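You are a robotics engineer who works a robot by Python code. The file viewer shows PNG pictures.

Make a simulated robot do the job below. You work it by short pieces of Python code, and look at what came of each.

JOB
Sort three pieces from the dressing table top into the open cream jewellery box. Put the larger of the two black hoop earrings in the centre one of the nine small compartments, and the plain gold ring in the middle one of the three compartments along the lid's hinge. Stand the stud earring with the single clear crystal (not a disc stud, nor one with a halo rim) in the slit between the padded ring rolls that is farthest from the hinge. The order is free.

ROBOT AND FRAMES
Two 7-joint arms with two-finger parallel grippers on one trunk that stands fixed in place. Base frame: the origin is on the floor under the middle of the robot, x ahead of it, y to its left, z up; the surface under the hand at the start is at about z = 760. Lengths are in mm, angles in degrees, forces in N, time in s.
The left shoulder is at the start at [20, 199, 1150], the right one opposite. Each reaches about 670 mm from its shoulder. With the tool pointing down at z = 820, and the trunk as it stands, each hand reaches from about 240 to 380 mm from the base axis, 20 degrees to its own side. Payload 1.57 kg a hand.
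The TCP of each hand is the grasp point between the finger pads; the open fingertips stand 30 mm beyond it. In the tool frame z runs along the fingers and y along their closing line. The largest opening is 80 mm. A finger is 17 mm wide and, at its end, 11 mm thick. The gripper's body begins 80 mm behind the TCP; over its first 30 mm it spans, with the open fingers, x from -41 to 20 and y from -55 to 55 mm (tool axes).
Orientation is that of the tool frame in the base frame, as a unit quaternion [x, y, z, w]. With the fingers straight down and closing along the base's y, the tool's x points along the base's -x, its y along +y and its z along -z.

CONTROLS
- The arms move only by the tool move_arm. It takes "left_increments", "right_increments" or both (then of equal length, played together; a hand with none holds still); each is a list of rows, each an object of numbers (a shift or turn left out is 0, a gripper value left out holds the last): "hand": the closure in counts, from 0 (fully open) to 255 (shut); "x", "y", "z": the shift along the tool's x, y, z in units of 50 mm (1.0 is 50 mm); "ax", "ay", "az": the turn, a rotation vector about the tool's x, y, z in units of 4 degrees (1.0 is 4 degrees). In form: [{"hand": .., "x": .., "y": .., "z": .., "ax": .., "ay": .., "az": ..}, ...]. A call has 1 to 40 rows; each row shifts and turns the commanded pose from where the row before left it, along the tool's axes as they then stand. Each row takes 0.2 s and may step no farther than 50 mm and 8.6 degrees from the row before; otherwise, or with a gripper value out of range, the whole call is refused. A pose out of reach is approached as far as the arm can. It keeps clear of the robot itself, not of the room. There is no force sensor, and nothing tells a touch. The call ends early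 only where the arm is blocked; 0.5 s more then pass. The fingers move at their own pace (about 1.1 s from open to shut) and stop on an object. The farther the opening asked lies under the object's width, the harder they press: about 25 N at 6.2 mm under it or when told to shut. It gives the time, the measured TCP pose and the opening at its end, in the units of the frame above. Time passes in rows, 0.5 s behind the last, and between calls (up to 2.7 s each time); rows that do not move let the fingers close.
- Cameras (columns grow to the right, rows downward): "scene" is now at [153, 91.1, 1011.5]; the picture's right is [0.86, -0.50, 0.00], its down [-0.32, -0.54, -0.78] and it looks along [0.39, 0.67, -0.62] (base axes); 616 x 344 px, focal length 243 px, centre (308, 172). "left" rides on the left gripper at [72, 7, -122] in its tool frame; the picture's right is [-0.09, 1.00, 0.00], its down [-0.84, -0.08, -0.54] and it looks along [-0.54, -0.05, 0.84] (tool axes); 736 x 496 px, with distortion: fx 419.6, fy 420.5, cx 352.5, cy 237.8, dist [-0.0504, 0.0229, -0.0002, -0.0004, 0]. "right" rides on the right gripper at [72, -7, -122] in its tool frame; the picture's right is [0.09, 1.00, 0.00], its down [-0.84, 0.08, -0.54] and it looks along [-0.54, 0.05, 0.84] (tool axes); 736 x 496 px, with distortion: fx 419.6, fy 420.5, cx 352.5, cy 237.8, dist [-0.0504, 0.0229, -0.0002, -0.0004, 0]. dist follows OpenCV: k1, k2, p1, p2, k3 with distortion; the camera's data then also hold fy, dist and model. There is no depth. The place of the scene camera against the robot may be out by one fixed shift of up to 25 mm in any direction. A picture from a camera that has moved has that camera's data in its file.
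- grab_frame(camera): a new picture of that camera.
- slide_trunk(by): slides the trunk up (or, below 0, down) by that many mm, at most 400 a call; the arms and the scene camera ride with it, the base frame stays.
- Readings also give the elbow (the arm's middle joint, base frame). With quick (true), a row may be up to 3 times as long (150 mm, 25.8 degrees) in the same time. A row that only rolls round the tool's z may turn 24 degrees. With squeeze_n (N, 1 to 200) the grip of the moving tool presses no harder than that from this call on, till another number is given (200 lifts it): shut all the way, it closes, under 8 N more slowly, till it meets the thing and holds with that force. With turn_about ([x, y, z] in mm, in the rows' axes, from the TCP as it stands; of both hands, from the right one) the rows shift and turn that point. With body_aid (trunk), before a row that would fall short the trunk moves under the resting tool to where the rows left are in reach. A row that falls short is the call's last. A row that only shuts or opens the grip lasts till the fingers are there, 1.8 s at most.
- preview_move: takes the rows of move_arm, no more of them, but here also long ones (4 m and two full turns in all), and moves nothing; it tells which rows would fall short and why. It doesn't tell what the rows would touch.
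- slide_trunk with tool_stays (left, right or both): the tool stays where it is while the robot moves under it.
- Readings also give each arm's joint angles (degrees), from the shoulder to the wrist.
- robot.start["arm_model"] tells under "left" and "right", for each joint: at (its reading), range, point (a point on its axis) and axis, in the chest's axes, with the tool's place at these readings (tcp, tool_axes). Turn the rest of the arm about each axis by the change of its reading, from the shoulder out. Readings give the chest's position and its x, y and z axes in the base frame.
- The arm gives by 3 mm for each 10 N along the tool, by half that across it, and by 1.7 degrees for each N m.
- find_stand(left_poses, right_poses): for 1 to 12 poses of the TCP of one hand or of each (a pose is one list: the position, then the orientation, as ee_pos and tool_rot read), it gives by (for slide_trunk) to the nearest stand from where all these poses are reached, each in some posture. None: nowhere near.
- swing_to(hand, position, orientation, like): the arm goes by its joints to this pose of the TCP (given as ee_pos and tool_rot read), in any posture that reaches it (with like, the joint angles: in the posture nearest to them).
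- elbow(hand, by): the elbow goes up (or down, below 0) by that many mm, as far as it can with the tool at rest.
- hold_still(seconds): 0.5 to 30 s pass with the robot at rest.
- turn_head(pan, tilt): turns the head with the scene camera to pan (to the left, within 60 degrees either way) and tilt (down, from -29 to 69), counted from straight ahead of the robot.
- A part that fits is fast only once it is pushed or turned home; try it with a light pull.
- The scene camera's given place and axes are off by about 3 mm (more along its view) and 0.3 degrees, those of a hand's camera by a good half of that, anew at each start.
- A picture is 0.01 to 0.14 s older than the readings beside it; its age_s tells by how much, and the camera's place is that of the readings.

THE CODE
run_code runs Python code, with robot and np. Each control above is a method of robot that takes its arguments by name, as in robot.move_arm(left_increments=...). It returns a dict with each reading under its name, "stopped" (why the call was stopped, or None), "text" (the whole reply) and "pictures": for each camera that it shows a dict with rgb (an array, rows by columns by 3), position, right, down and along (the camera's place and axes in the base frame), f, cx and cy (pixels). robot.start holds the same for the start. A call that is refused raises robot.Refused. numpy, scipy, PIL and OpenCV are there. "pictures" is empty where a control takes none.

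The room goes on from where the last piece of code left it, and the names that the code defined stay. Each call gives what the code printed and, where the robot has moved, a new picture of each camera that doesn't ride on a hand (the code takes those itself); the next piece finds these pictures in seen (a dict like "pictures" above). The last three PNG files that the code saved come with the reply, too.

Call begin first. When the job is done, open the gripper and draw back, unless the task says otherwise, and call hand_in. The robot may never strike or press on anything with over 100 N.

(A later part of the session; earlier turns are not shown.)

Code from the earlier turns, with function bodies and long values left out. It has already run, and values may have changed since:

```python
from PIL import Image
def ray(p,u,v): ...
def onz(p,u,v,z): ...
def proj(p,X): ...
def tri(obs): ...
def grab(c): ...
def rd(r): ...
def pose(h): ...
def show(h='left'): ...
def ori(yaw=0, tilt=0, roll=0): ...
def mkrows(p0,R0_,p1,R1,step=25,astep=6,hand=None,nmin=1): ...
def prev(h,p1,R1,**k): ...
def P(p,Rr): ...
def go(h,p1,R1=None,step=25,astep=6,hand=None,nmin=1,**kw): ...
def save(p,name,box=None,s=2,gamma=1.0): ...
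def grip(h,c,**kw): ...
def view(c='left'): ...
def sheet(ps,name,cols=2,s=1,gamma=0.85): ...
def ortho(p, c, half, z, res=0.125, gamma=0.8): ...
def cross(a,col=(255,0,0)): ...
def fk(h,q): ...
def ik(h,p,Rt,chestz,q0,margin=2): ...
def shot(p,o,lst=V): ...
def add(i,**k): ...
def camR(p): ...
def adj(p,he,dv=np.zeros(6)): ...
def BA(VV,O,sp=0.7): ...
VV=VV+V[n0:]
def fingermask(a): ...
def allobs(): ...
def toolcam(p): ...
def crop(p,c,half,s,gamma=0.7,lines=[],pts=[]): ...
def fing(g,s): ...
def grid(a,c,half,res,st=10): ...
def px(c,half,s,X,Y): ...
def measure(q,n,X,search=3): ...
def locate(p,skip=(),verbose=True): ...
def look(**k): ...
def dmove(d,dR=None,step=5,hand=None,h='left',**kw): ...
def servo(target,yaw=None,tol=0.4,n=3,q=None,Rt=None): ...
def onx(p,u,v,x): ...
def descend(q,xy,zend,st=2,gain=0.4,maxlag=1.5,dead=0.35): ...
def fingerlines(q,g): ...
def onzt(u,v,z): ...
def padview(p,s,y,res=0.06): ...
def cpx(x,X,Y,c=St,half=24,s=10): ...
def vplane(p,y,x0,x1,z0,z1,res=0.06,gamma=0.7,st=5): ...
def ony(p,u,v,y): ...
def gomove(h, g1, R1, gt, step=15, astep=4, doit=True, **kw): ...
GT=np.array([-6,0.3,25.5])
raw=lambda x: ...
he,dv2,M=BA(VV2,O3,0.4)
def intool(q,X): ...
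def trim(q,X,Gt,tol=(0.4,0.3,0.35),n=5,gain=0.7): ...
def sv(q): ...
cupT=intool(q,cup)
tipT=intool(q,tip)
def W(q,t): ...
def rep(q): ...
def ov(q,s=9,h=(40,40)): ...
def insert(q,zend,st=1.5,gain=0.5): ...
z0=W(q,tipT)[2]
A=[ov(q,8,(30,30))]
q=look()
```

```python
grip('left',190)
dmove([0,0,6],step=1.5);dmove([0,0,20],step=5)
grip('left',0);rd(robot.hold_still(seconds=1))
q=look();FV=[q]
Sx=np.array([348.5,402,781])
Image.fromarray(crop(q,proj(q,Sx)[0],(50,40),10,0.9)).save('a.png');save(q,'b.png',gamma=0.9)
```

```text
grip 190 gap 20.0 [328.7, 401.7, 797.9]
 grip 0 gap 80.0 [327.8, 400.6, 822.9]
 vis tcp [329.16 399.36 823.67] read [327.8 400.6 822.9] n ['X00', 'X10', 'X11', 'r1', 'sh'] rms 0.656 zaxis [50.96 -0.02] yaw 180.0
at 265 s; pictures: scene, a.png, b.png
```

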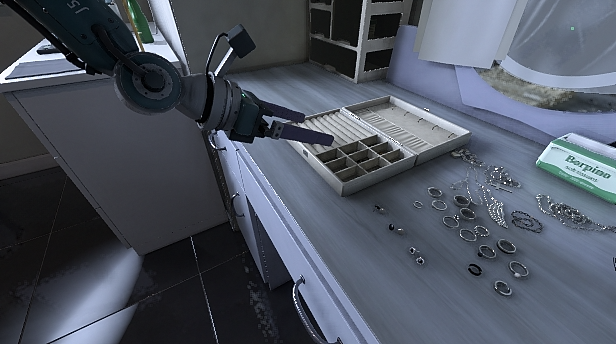

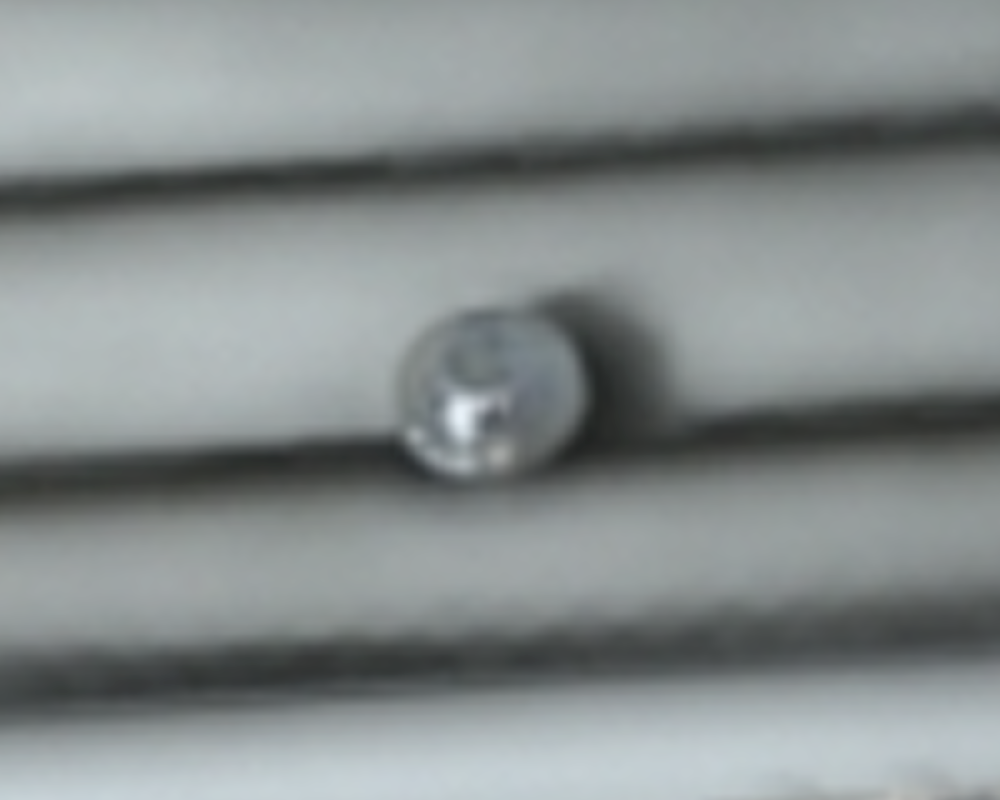

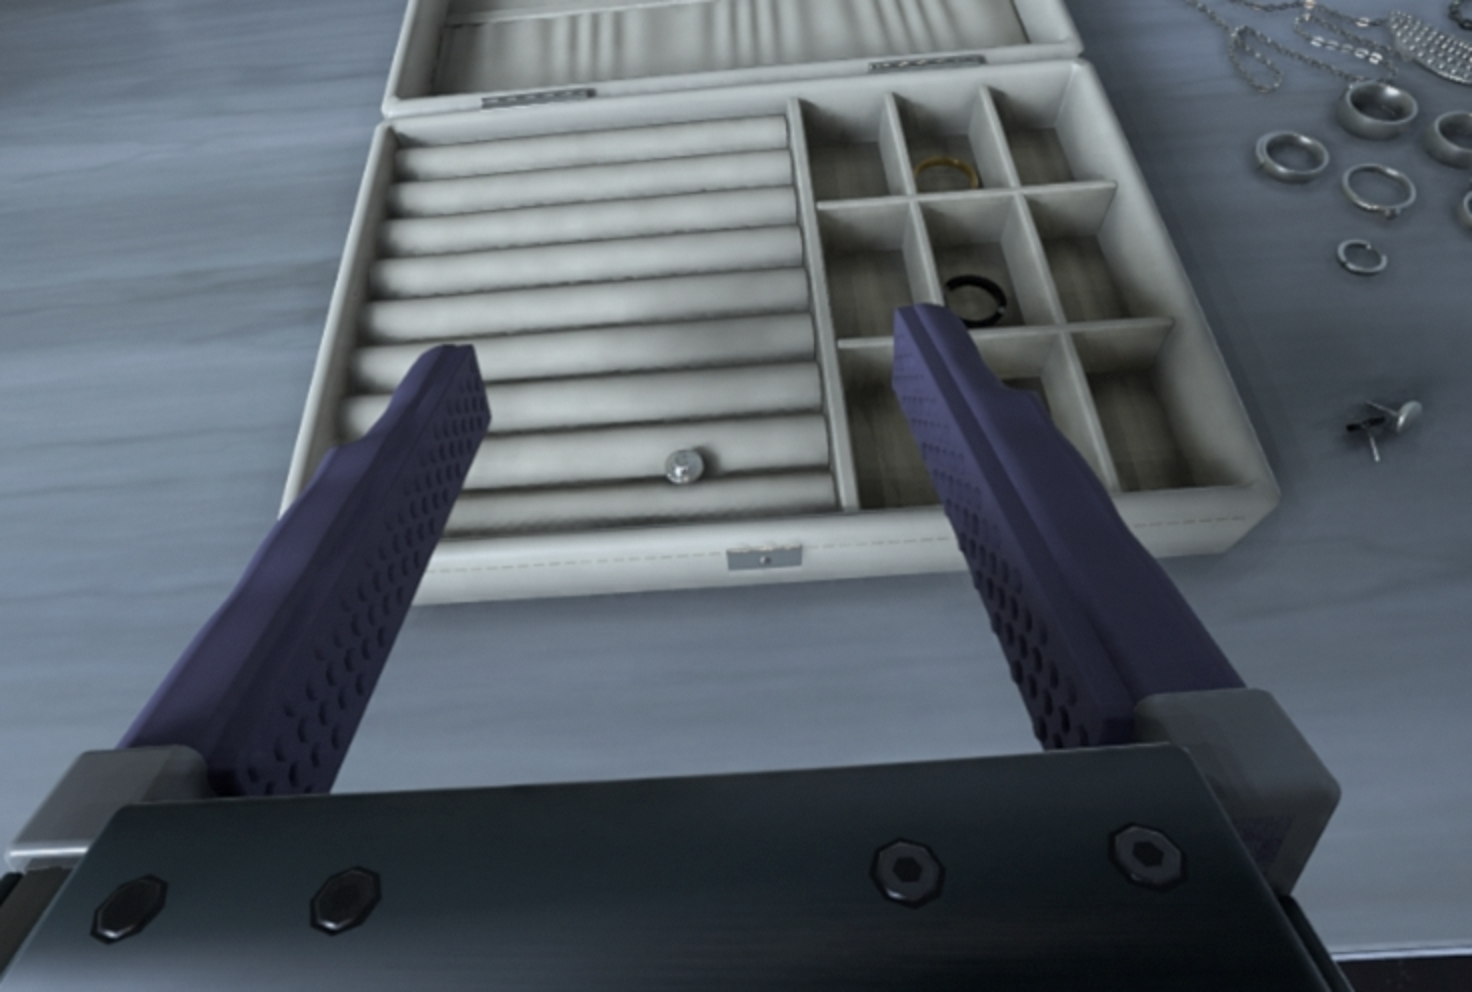

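```python
dmove([0,0,20],step=8)
gomove('left',[352,300,835],ori(-170,0),GT,step=8,astep=3)
gomove('left',[352,385,820],ori(-90,0),GT,step=12,astep=4)
rd(robot.hold_still(seconds=0.5));FV.append(look())
r=gomove('left',[352,385,812],ori(-90,-35),GT,step=8,astep=3)
rd(robot.hold_still(seconds=0.5));FV.append(look())
Image.fromarray(np.hstack([crop(x,proj(x,Sx)[0],(35,35),10,0.9) for x in FV[1:]])).save('a.png')
Image.fromarray(vplane(FV[-1],402,330,370,770,795,res=0.04)).save('b.png')
```

```text
gomove -> [352.68 302.44 833.39] rot err [0.1  0.12 0.24] gap 80.0 q [62.7, 58.4, -69.4, 90.4, 75.7, -87.1, -140.4] t 270.7
 gomove -> [350.86 385.5  822.5 ] rot err [-0.16 -0.    0.16] gap 80.0 q [58.6, 64.9, -65.9, 77.3, 78.5, -82.5, -79.7] t 275.3
 vis tcp [349.95 388.87 846.84] read [350.4 391.5 848. ] n ['X00', 'X01', 'sh'] rms 0.7400000000000001 zaxis [0.09 0.04] yaw -90.1
left hand would fall short: row 11 (row 11: the arm is stretched; short by 3.0 mm and 3.0 degrees; no clear posture reaches the last pose from here; it does with the tool turned by [30.0, 0.0, 0.0] degrees about the base axes; with body_aid the robot looks for a place from which the rows are in reach)
 vis tcp [350.02 388.79 846.85] read [350.5 391.4 848. ] n ['X00', 'X01', 'sh'] rms 0.668 zaxis [0.09 0.03] yaw -90.2
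at 276 s; pictures: scene, a.png, b.png
```

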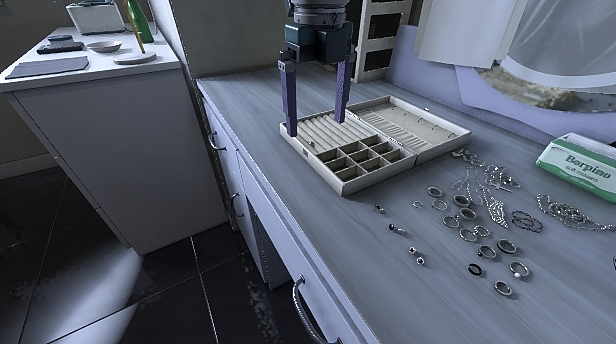

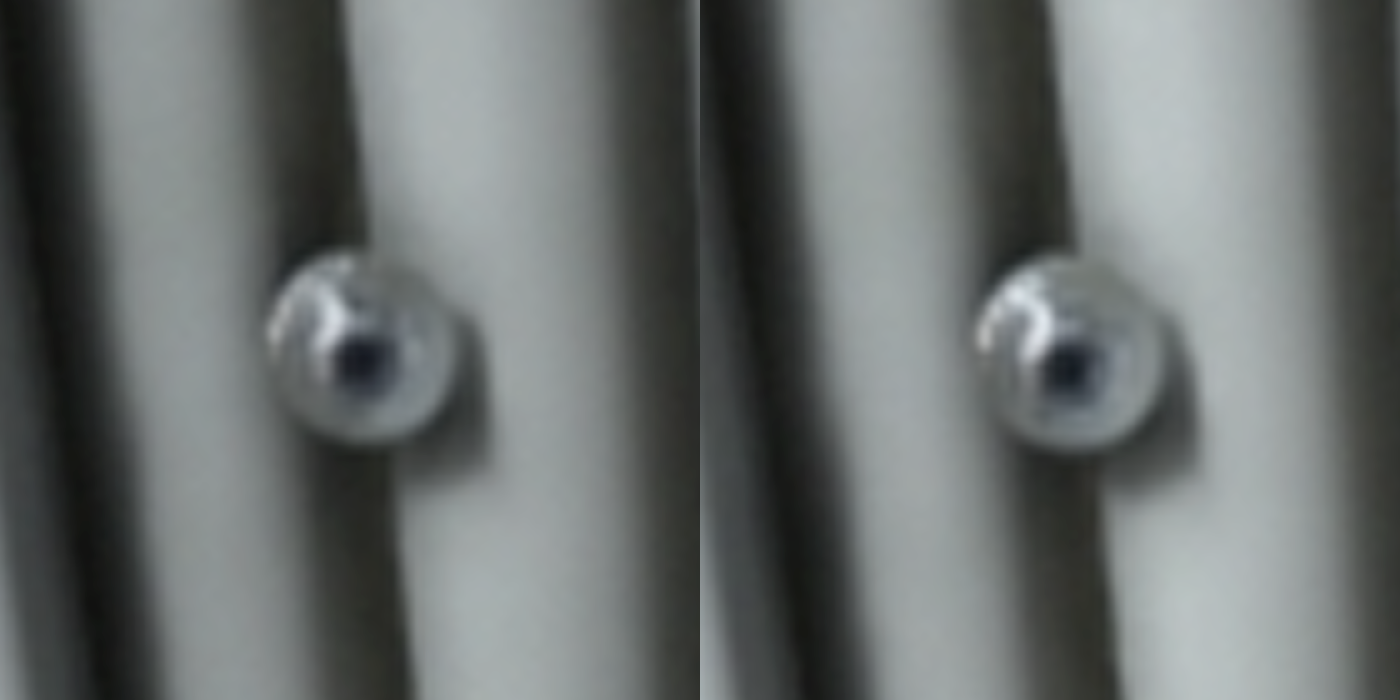

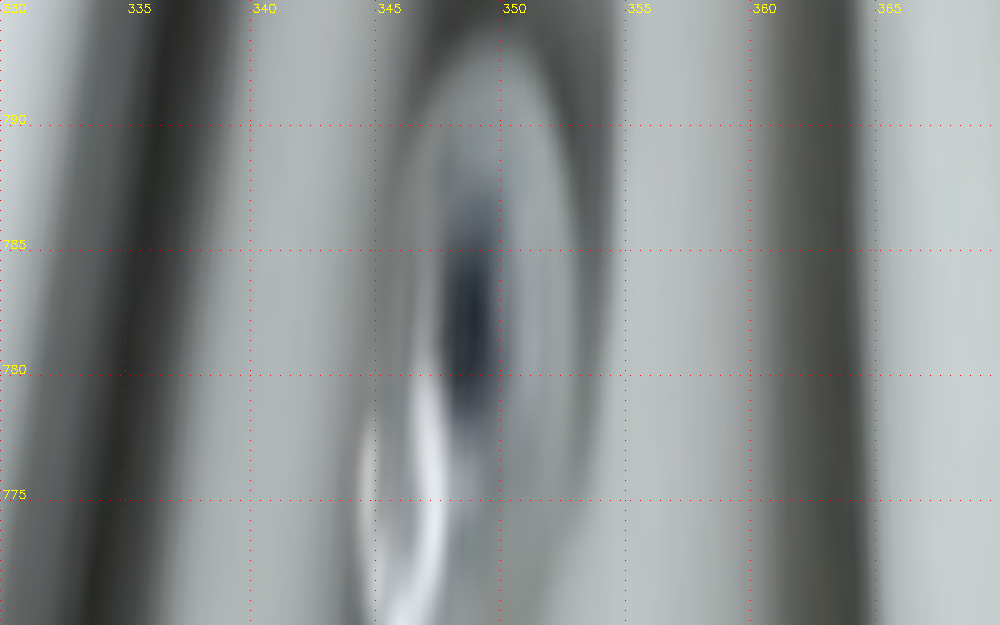

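```python
gomove('left',[350,390,825],ori(0,0),GT,step=12,astep=5)
gomove('left',[349,395,825],ori(90,0),GT,step=12,astep=5)
r=gomove('left',[349,415,812],ori(90,-42),GT,step=8,astep=3)
rd(robot.hold_still(seconds=0.8));FV.append(look(skip=['sh','r1','r2','r3','r4','small','bp']))
x=FV[-1];print(x['position'])
Image.fromarray(crop(x,proj(x,Sx)[0],(55,35),12,0.9)).save('a.png');save(x,'b.png',gamma=0.9)
```

```text
gomove -> [349.95 389.15 823.91] rot err [ 0.34 -0.11  0.  ] gap 80.0 q [53.5, 65.7, -59.1, 80.1, 76.7, -84.5, 11.1] t 280.6
 gomove -> [348.51 394.03 824.91] rot err [-0.08 -0.08 -0.49] gap 80.0 q [51.8, 63.4, -55.0, 78.5, 74.3, -86.8, 100.7] t 284.8
 gomove -> [349.87 416.62 812.81] rot err [ 0.13 -0.38  0.12] gap 80.0 q [54.1, 48.8, -75.4, 86.4, 34.3, -102.2, 127.9] t 288.1
 vis tcp [349.89 394.5  827.56] read [350.1 394.6 827.5] n [] rms None zaxis [ 0.08 38.42] yaw 89.8
[339.04 261.25 870.04]
at 289 s; pictures: scene, a.png, b.png
```

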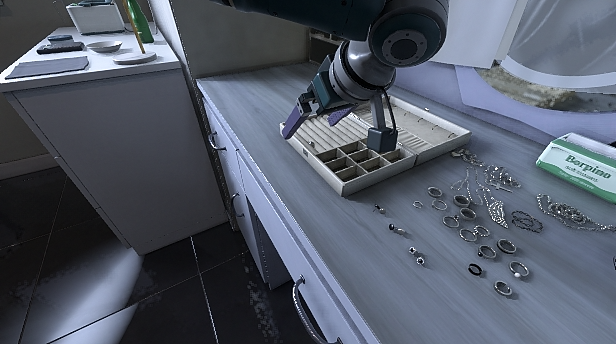

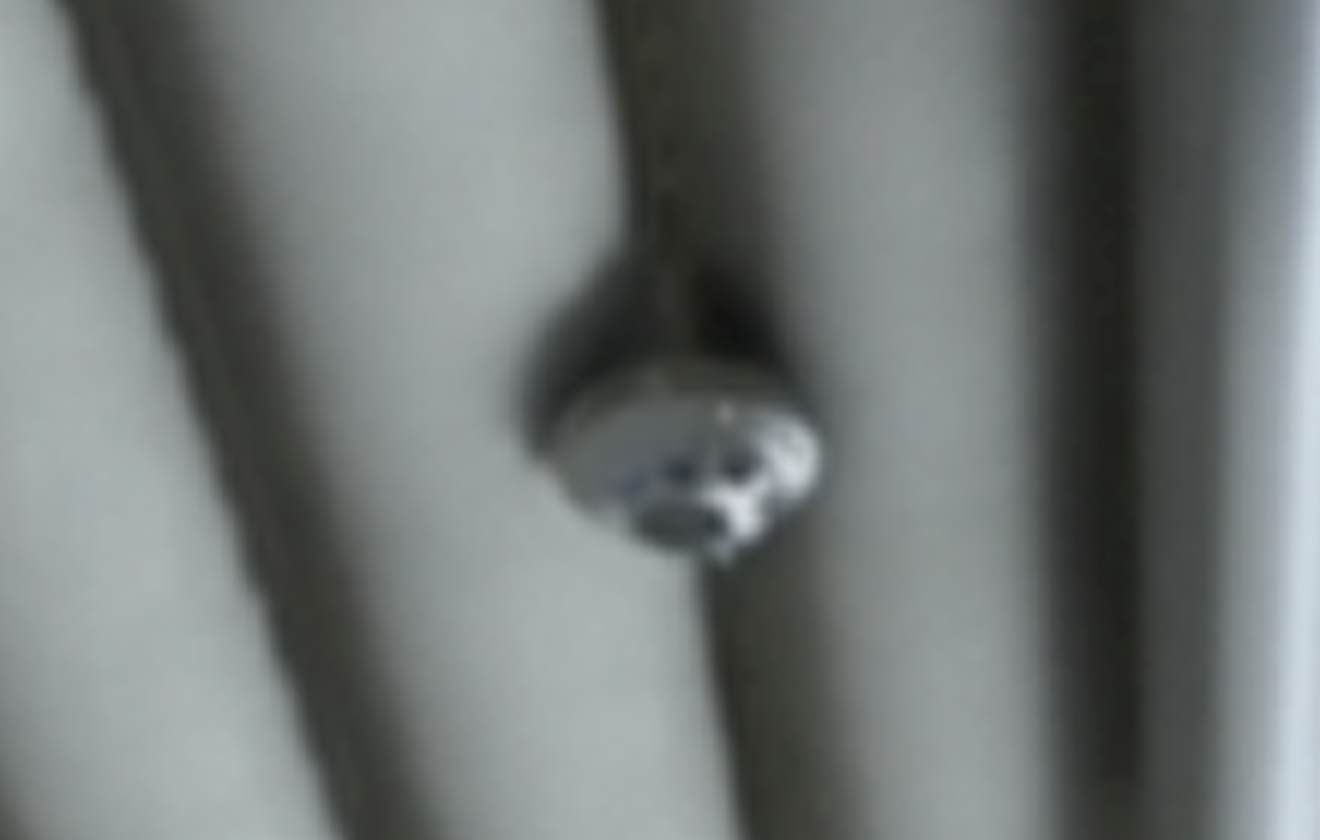

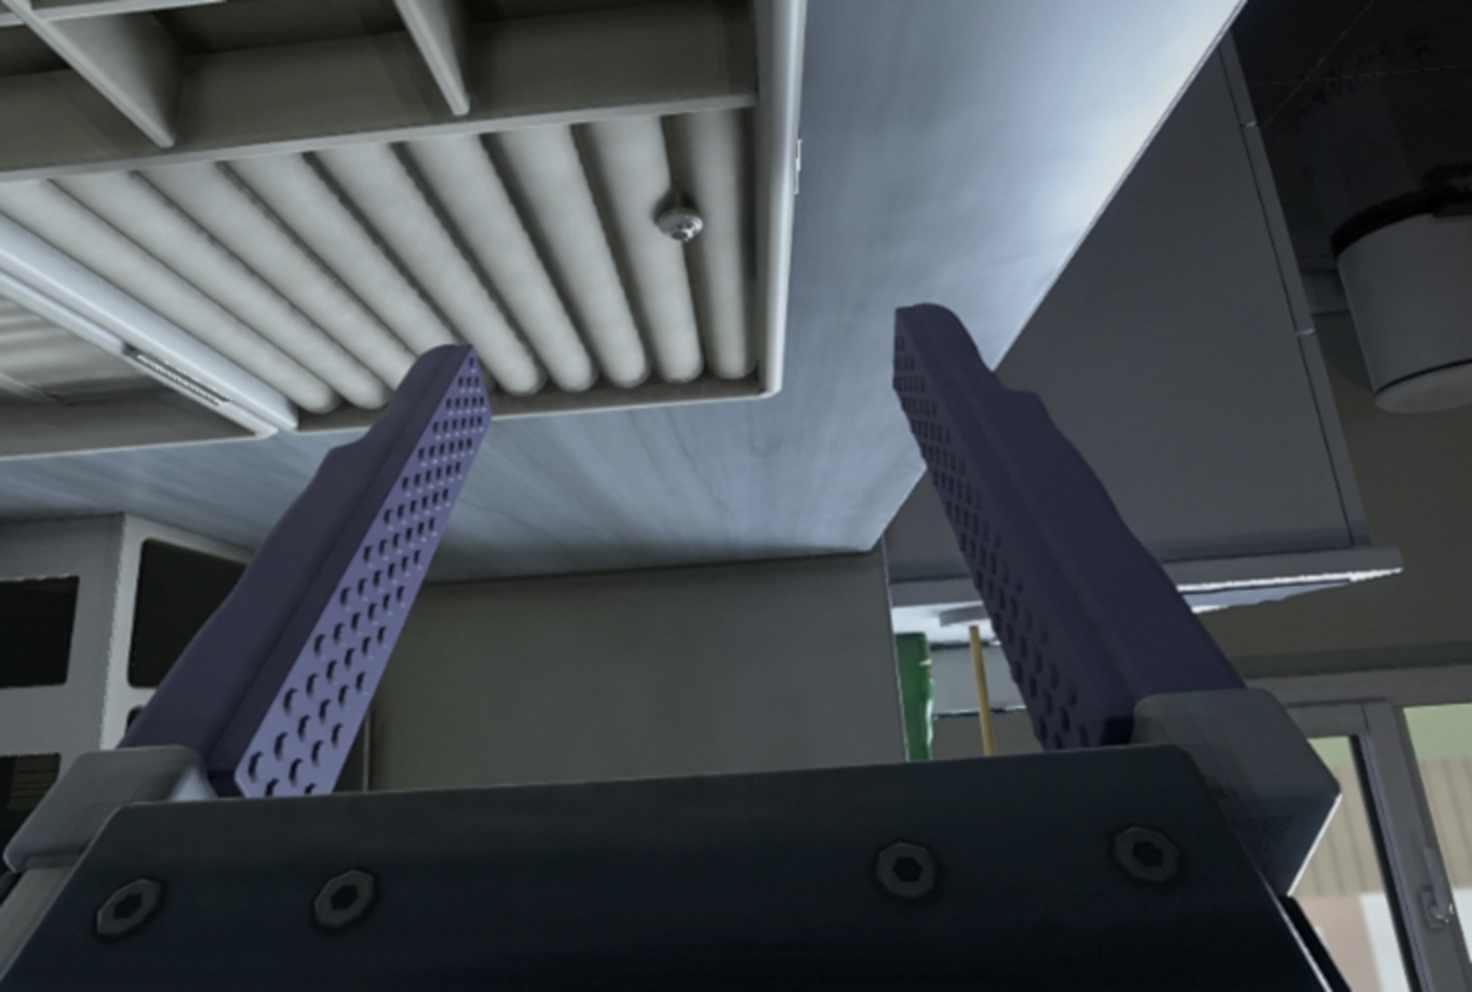

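```python
def cp2(x,c,h,s,X,Y):
    cc=proj(x,c)[0];return int(cc[0]-h[0])+(X+.5)/s-.5,int(cc[1]-h[1])+(Y+.5)/s-.5
z6=np.zeros(6)
obs=[(adj(raw(FV[0]),he),*cp2(FV[0],Sx,(50,40),10,493,397)),(adj(raw(FV[1]),he),*cp2(FV[1],Sx,(35,35),10,364,346)),(adj(raw(FV[3]),he),*cp2(FV[3],Sx,(55,35),12,685,445))]
print('cup',tri(obs))
gomove('left',[349,395,835],ori(90,0),GT,step=8,astep=4)
gomove('left',[345,330,835],ori(0,0),GT,step=12,astep=5)
go('left',[340,200,850],ori(0));rd(robot.hold_still(seconds=0.5))
q=look(skip=['X00','X01','X10','X11'])
for n in ['X00','X01','X10','X11']:
    m=measure(q,n,M[n],search=6);print(n,None if m is None else m[2]-M[n])
c=(400,200);q0=adj(VV[0],he,dv2[0])
Image.fromarray(np.hstack([ortho(x,c,(110,95),762.6,0.27) for x in (q0,q)])).save('a.png')
```

```text
cup (array([348.54, 405.34, 780.13]), [0.84, 0.58, 0.48])
 gomove -> [348.76 394.8  834.9 ] rot err [ 0.32 -0.    0.16] gap 80.0 q [52.9, 64.6, -54.8, 80.0, 75.1, -87.9, 100.7] t 291.6
 gomove -> [344.35 330.01 835.69] rot err [ 0.23  0.11 -0.11] gap 80.0 q [55.4, 64.1, -61.1, 93.6, 75.6, -88.1, 26.2] t 295.8
 go left -> [341.  199.2 849.7] err [ 1.  -0.8 -0.3] rot err [ 0.11  0.11 -0.23] gap 80.0 q [57.5, 45.9, -66.5, 101.3, 68.3, -93.3, 50.5]
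 vis tcp [339.75 200.03 849.24] read [341.  199.1 849.6] n ['bp', 'r1', 'r2', 'r3', 'r4', 'sh'] rms 0.1 zaxis [-0.09 -0.  ] yaw 0.2
X00 [-0.5  2.4  0. ]
X01 [-0.2  2.4  0. ]
X10 None
X11 [-0.1  2.2  0. ]
at 298 s; pictures: scene, a.png
```

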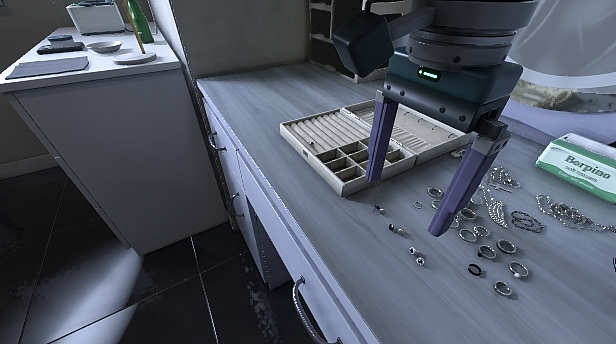

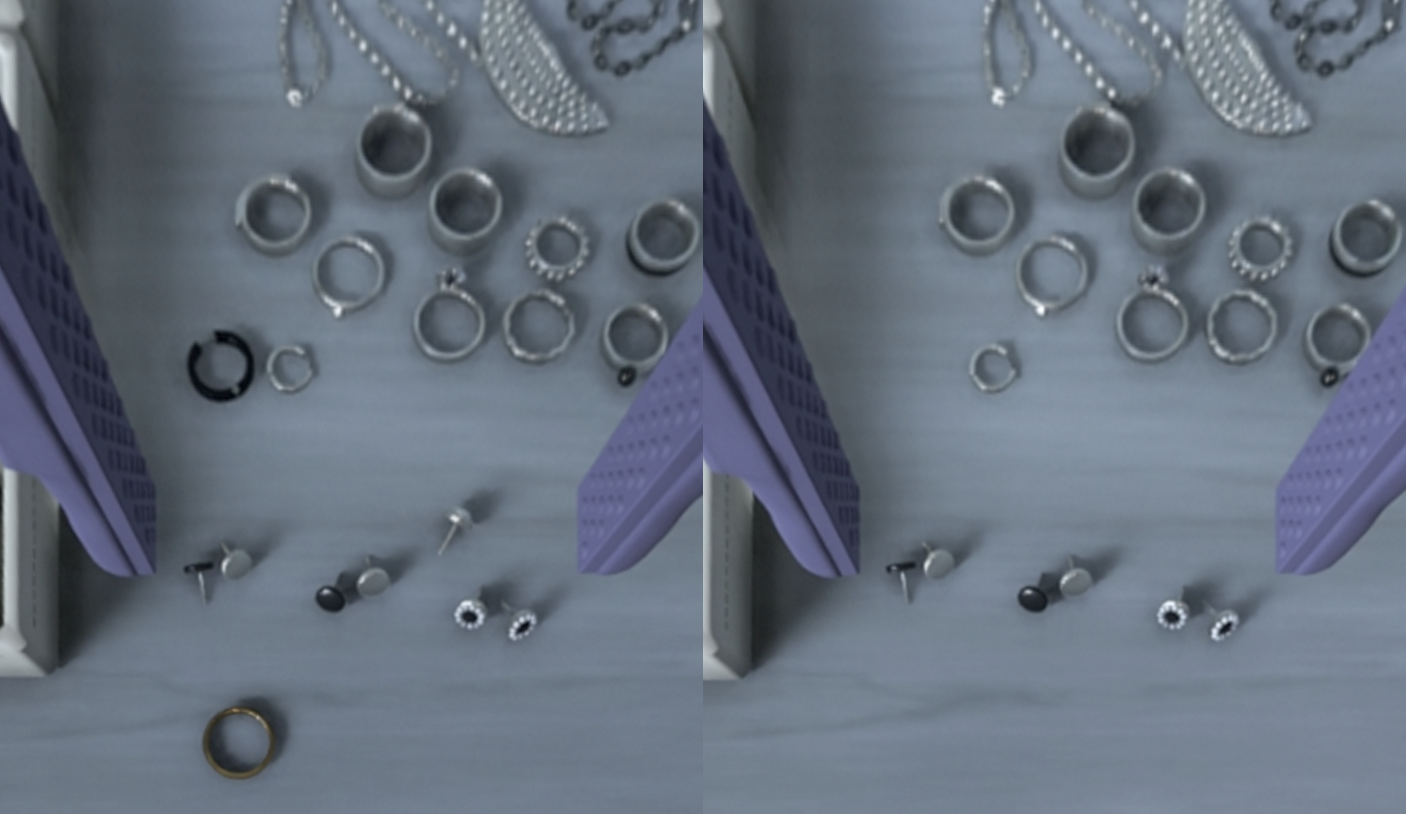

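```python
go('left',[330,300,900],ori(0))
go('left',[315,370,960],ori(0));rd(robot.hold_still(seconds=3))
v=view();save(v,'a.png',(200,70,520,330),4,gamma=0.8);show();show('right')
```

```text
go left -> [330.3 299.7 901. ] err [ 0.3 -0.3  1. ] rot err [-0.23  0.   -0.11] gap 80.0 q [59.5, 64.2, -59.2, 103.3, 77.9, -95.6, 35.2]
 go left -> [313.4 371.4 958.4] err [-1.6  1.4 -1.6] rot err [-0.23 -0.11  0.46] gap 80.0 q [64.5, 74.5, -53.5, 98.4, 84.8, -102.6, 20.9]
t 303.9 left [313.7, 371.2, 958.3] [0.004, 1.0, 0.003, 0.001] gap 80.0 q [64.5, 74.4, -53.6, 98.4, 84.7, -102.6, 21.0] elb [104.2, 422.8, 1125.6] chest [-0.9, -0.0, 1146.5]
t 303.9 right [289.4, -70.3, 1005.1] [0.0, 1.0, 0.0, 0.0] gap 80.0 q [90.1, 25.7, -73.5, 110.1, -84.1, 105.5, -94.7] elb [244.6, -281.9, 1154.8] chest [-0.9, -0.0, 1146.5]
at 304 s; pictures: scene, a.png
```

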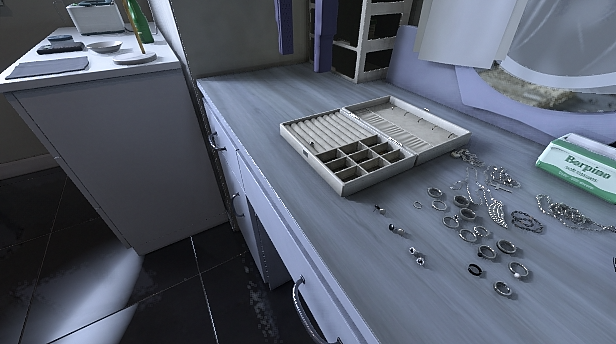

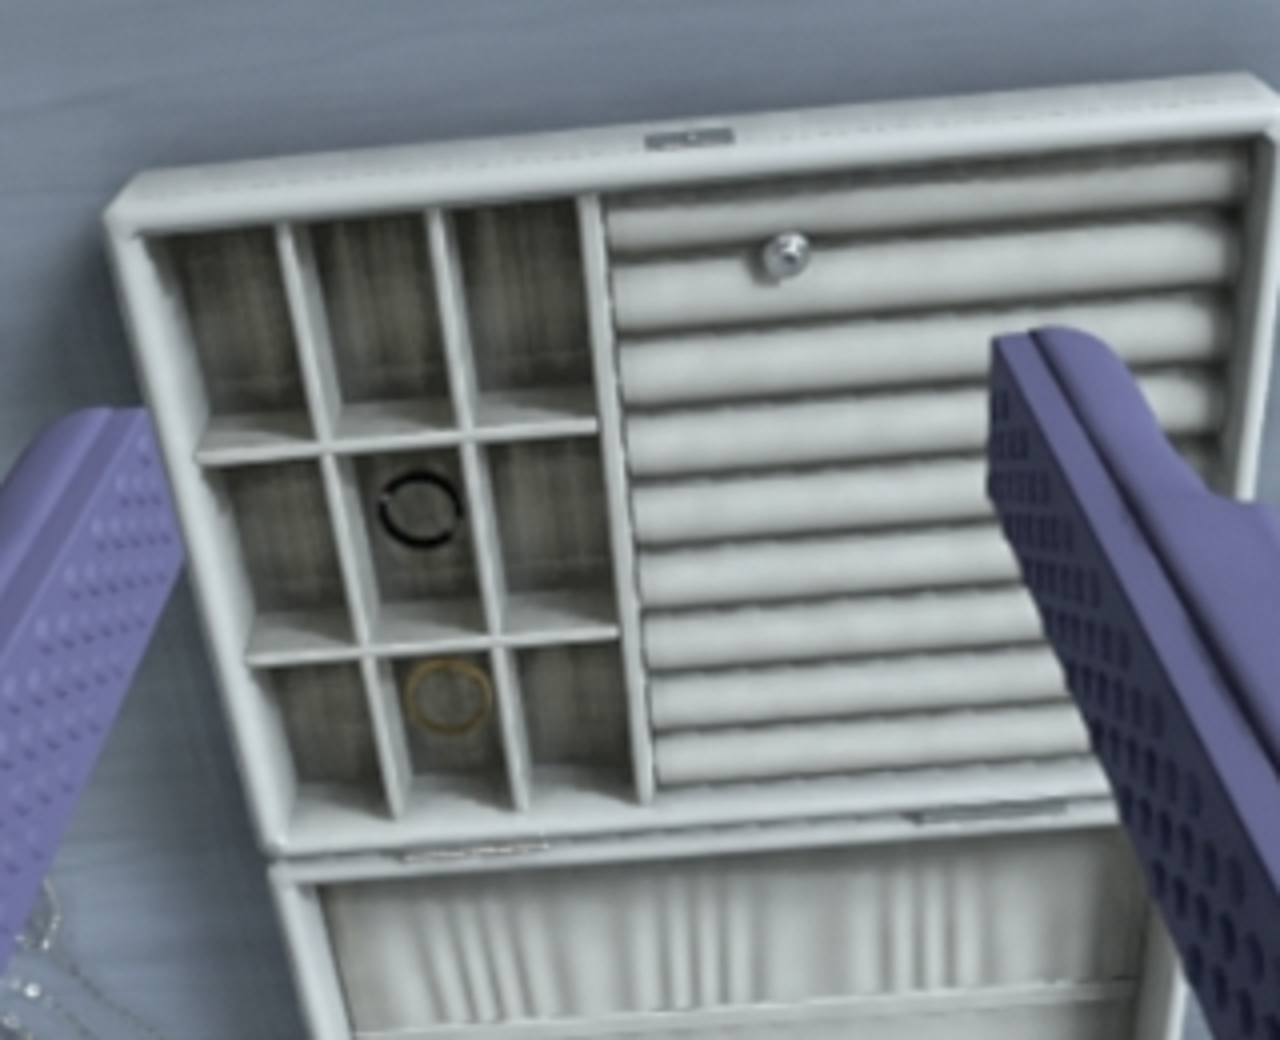

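Request:
hand_in()

```text
Handed in.
```

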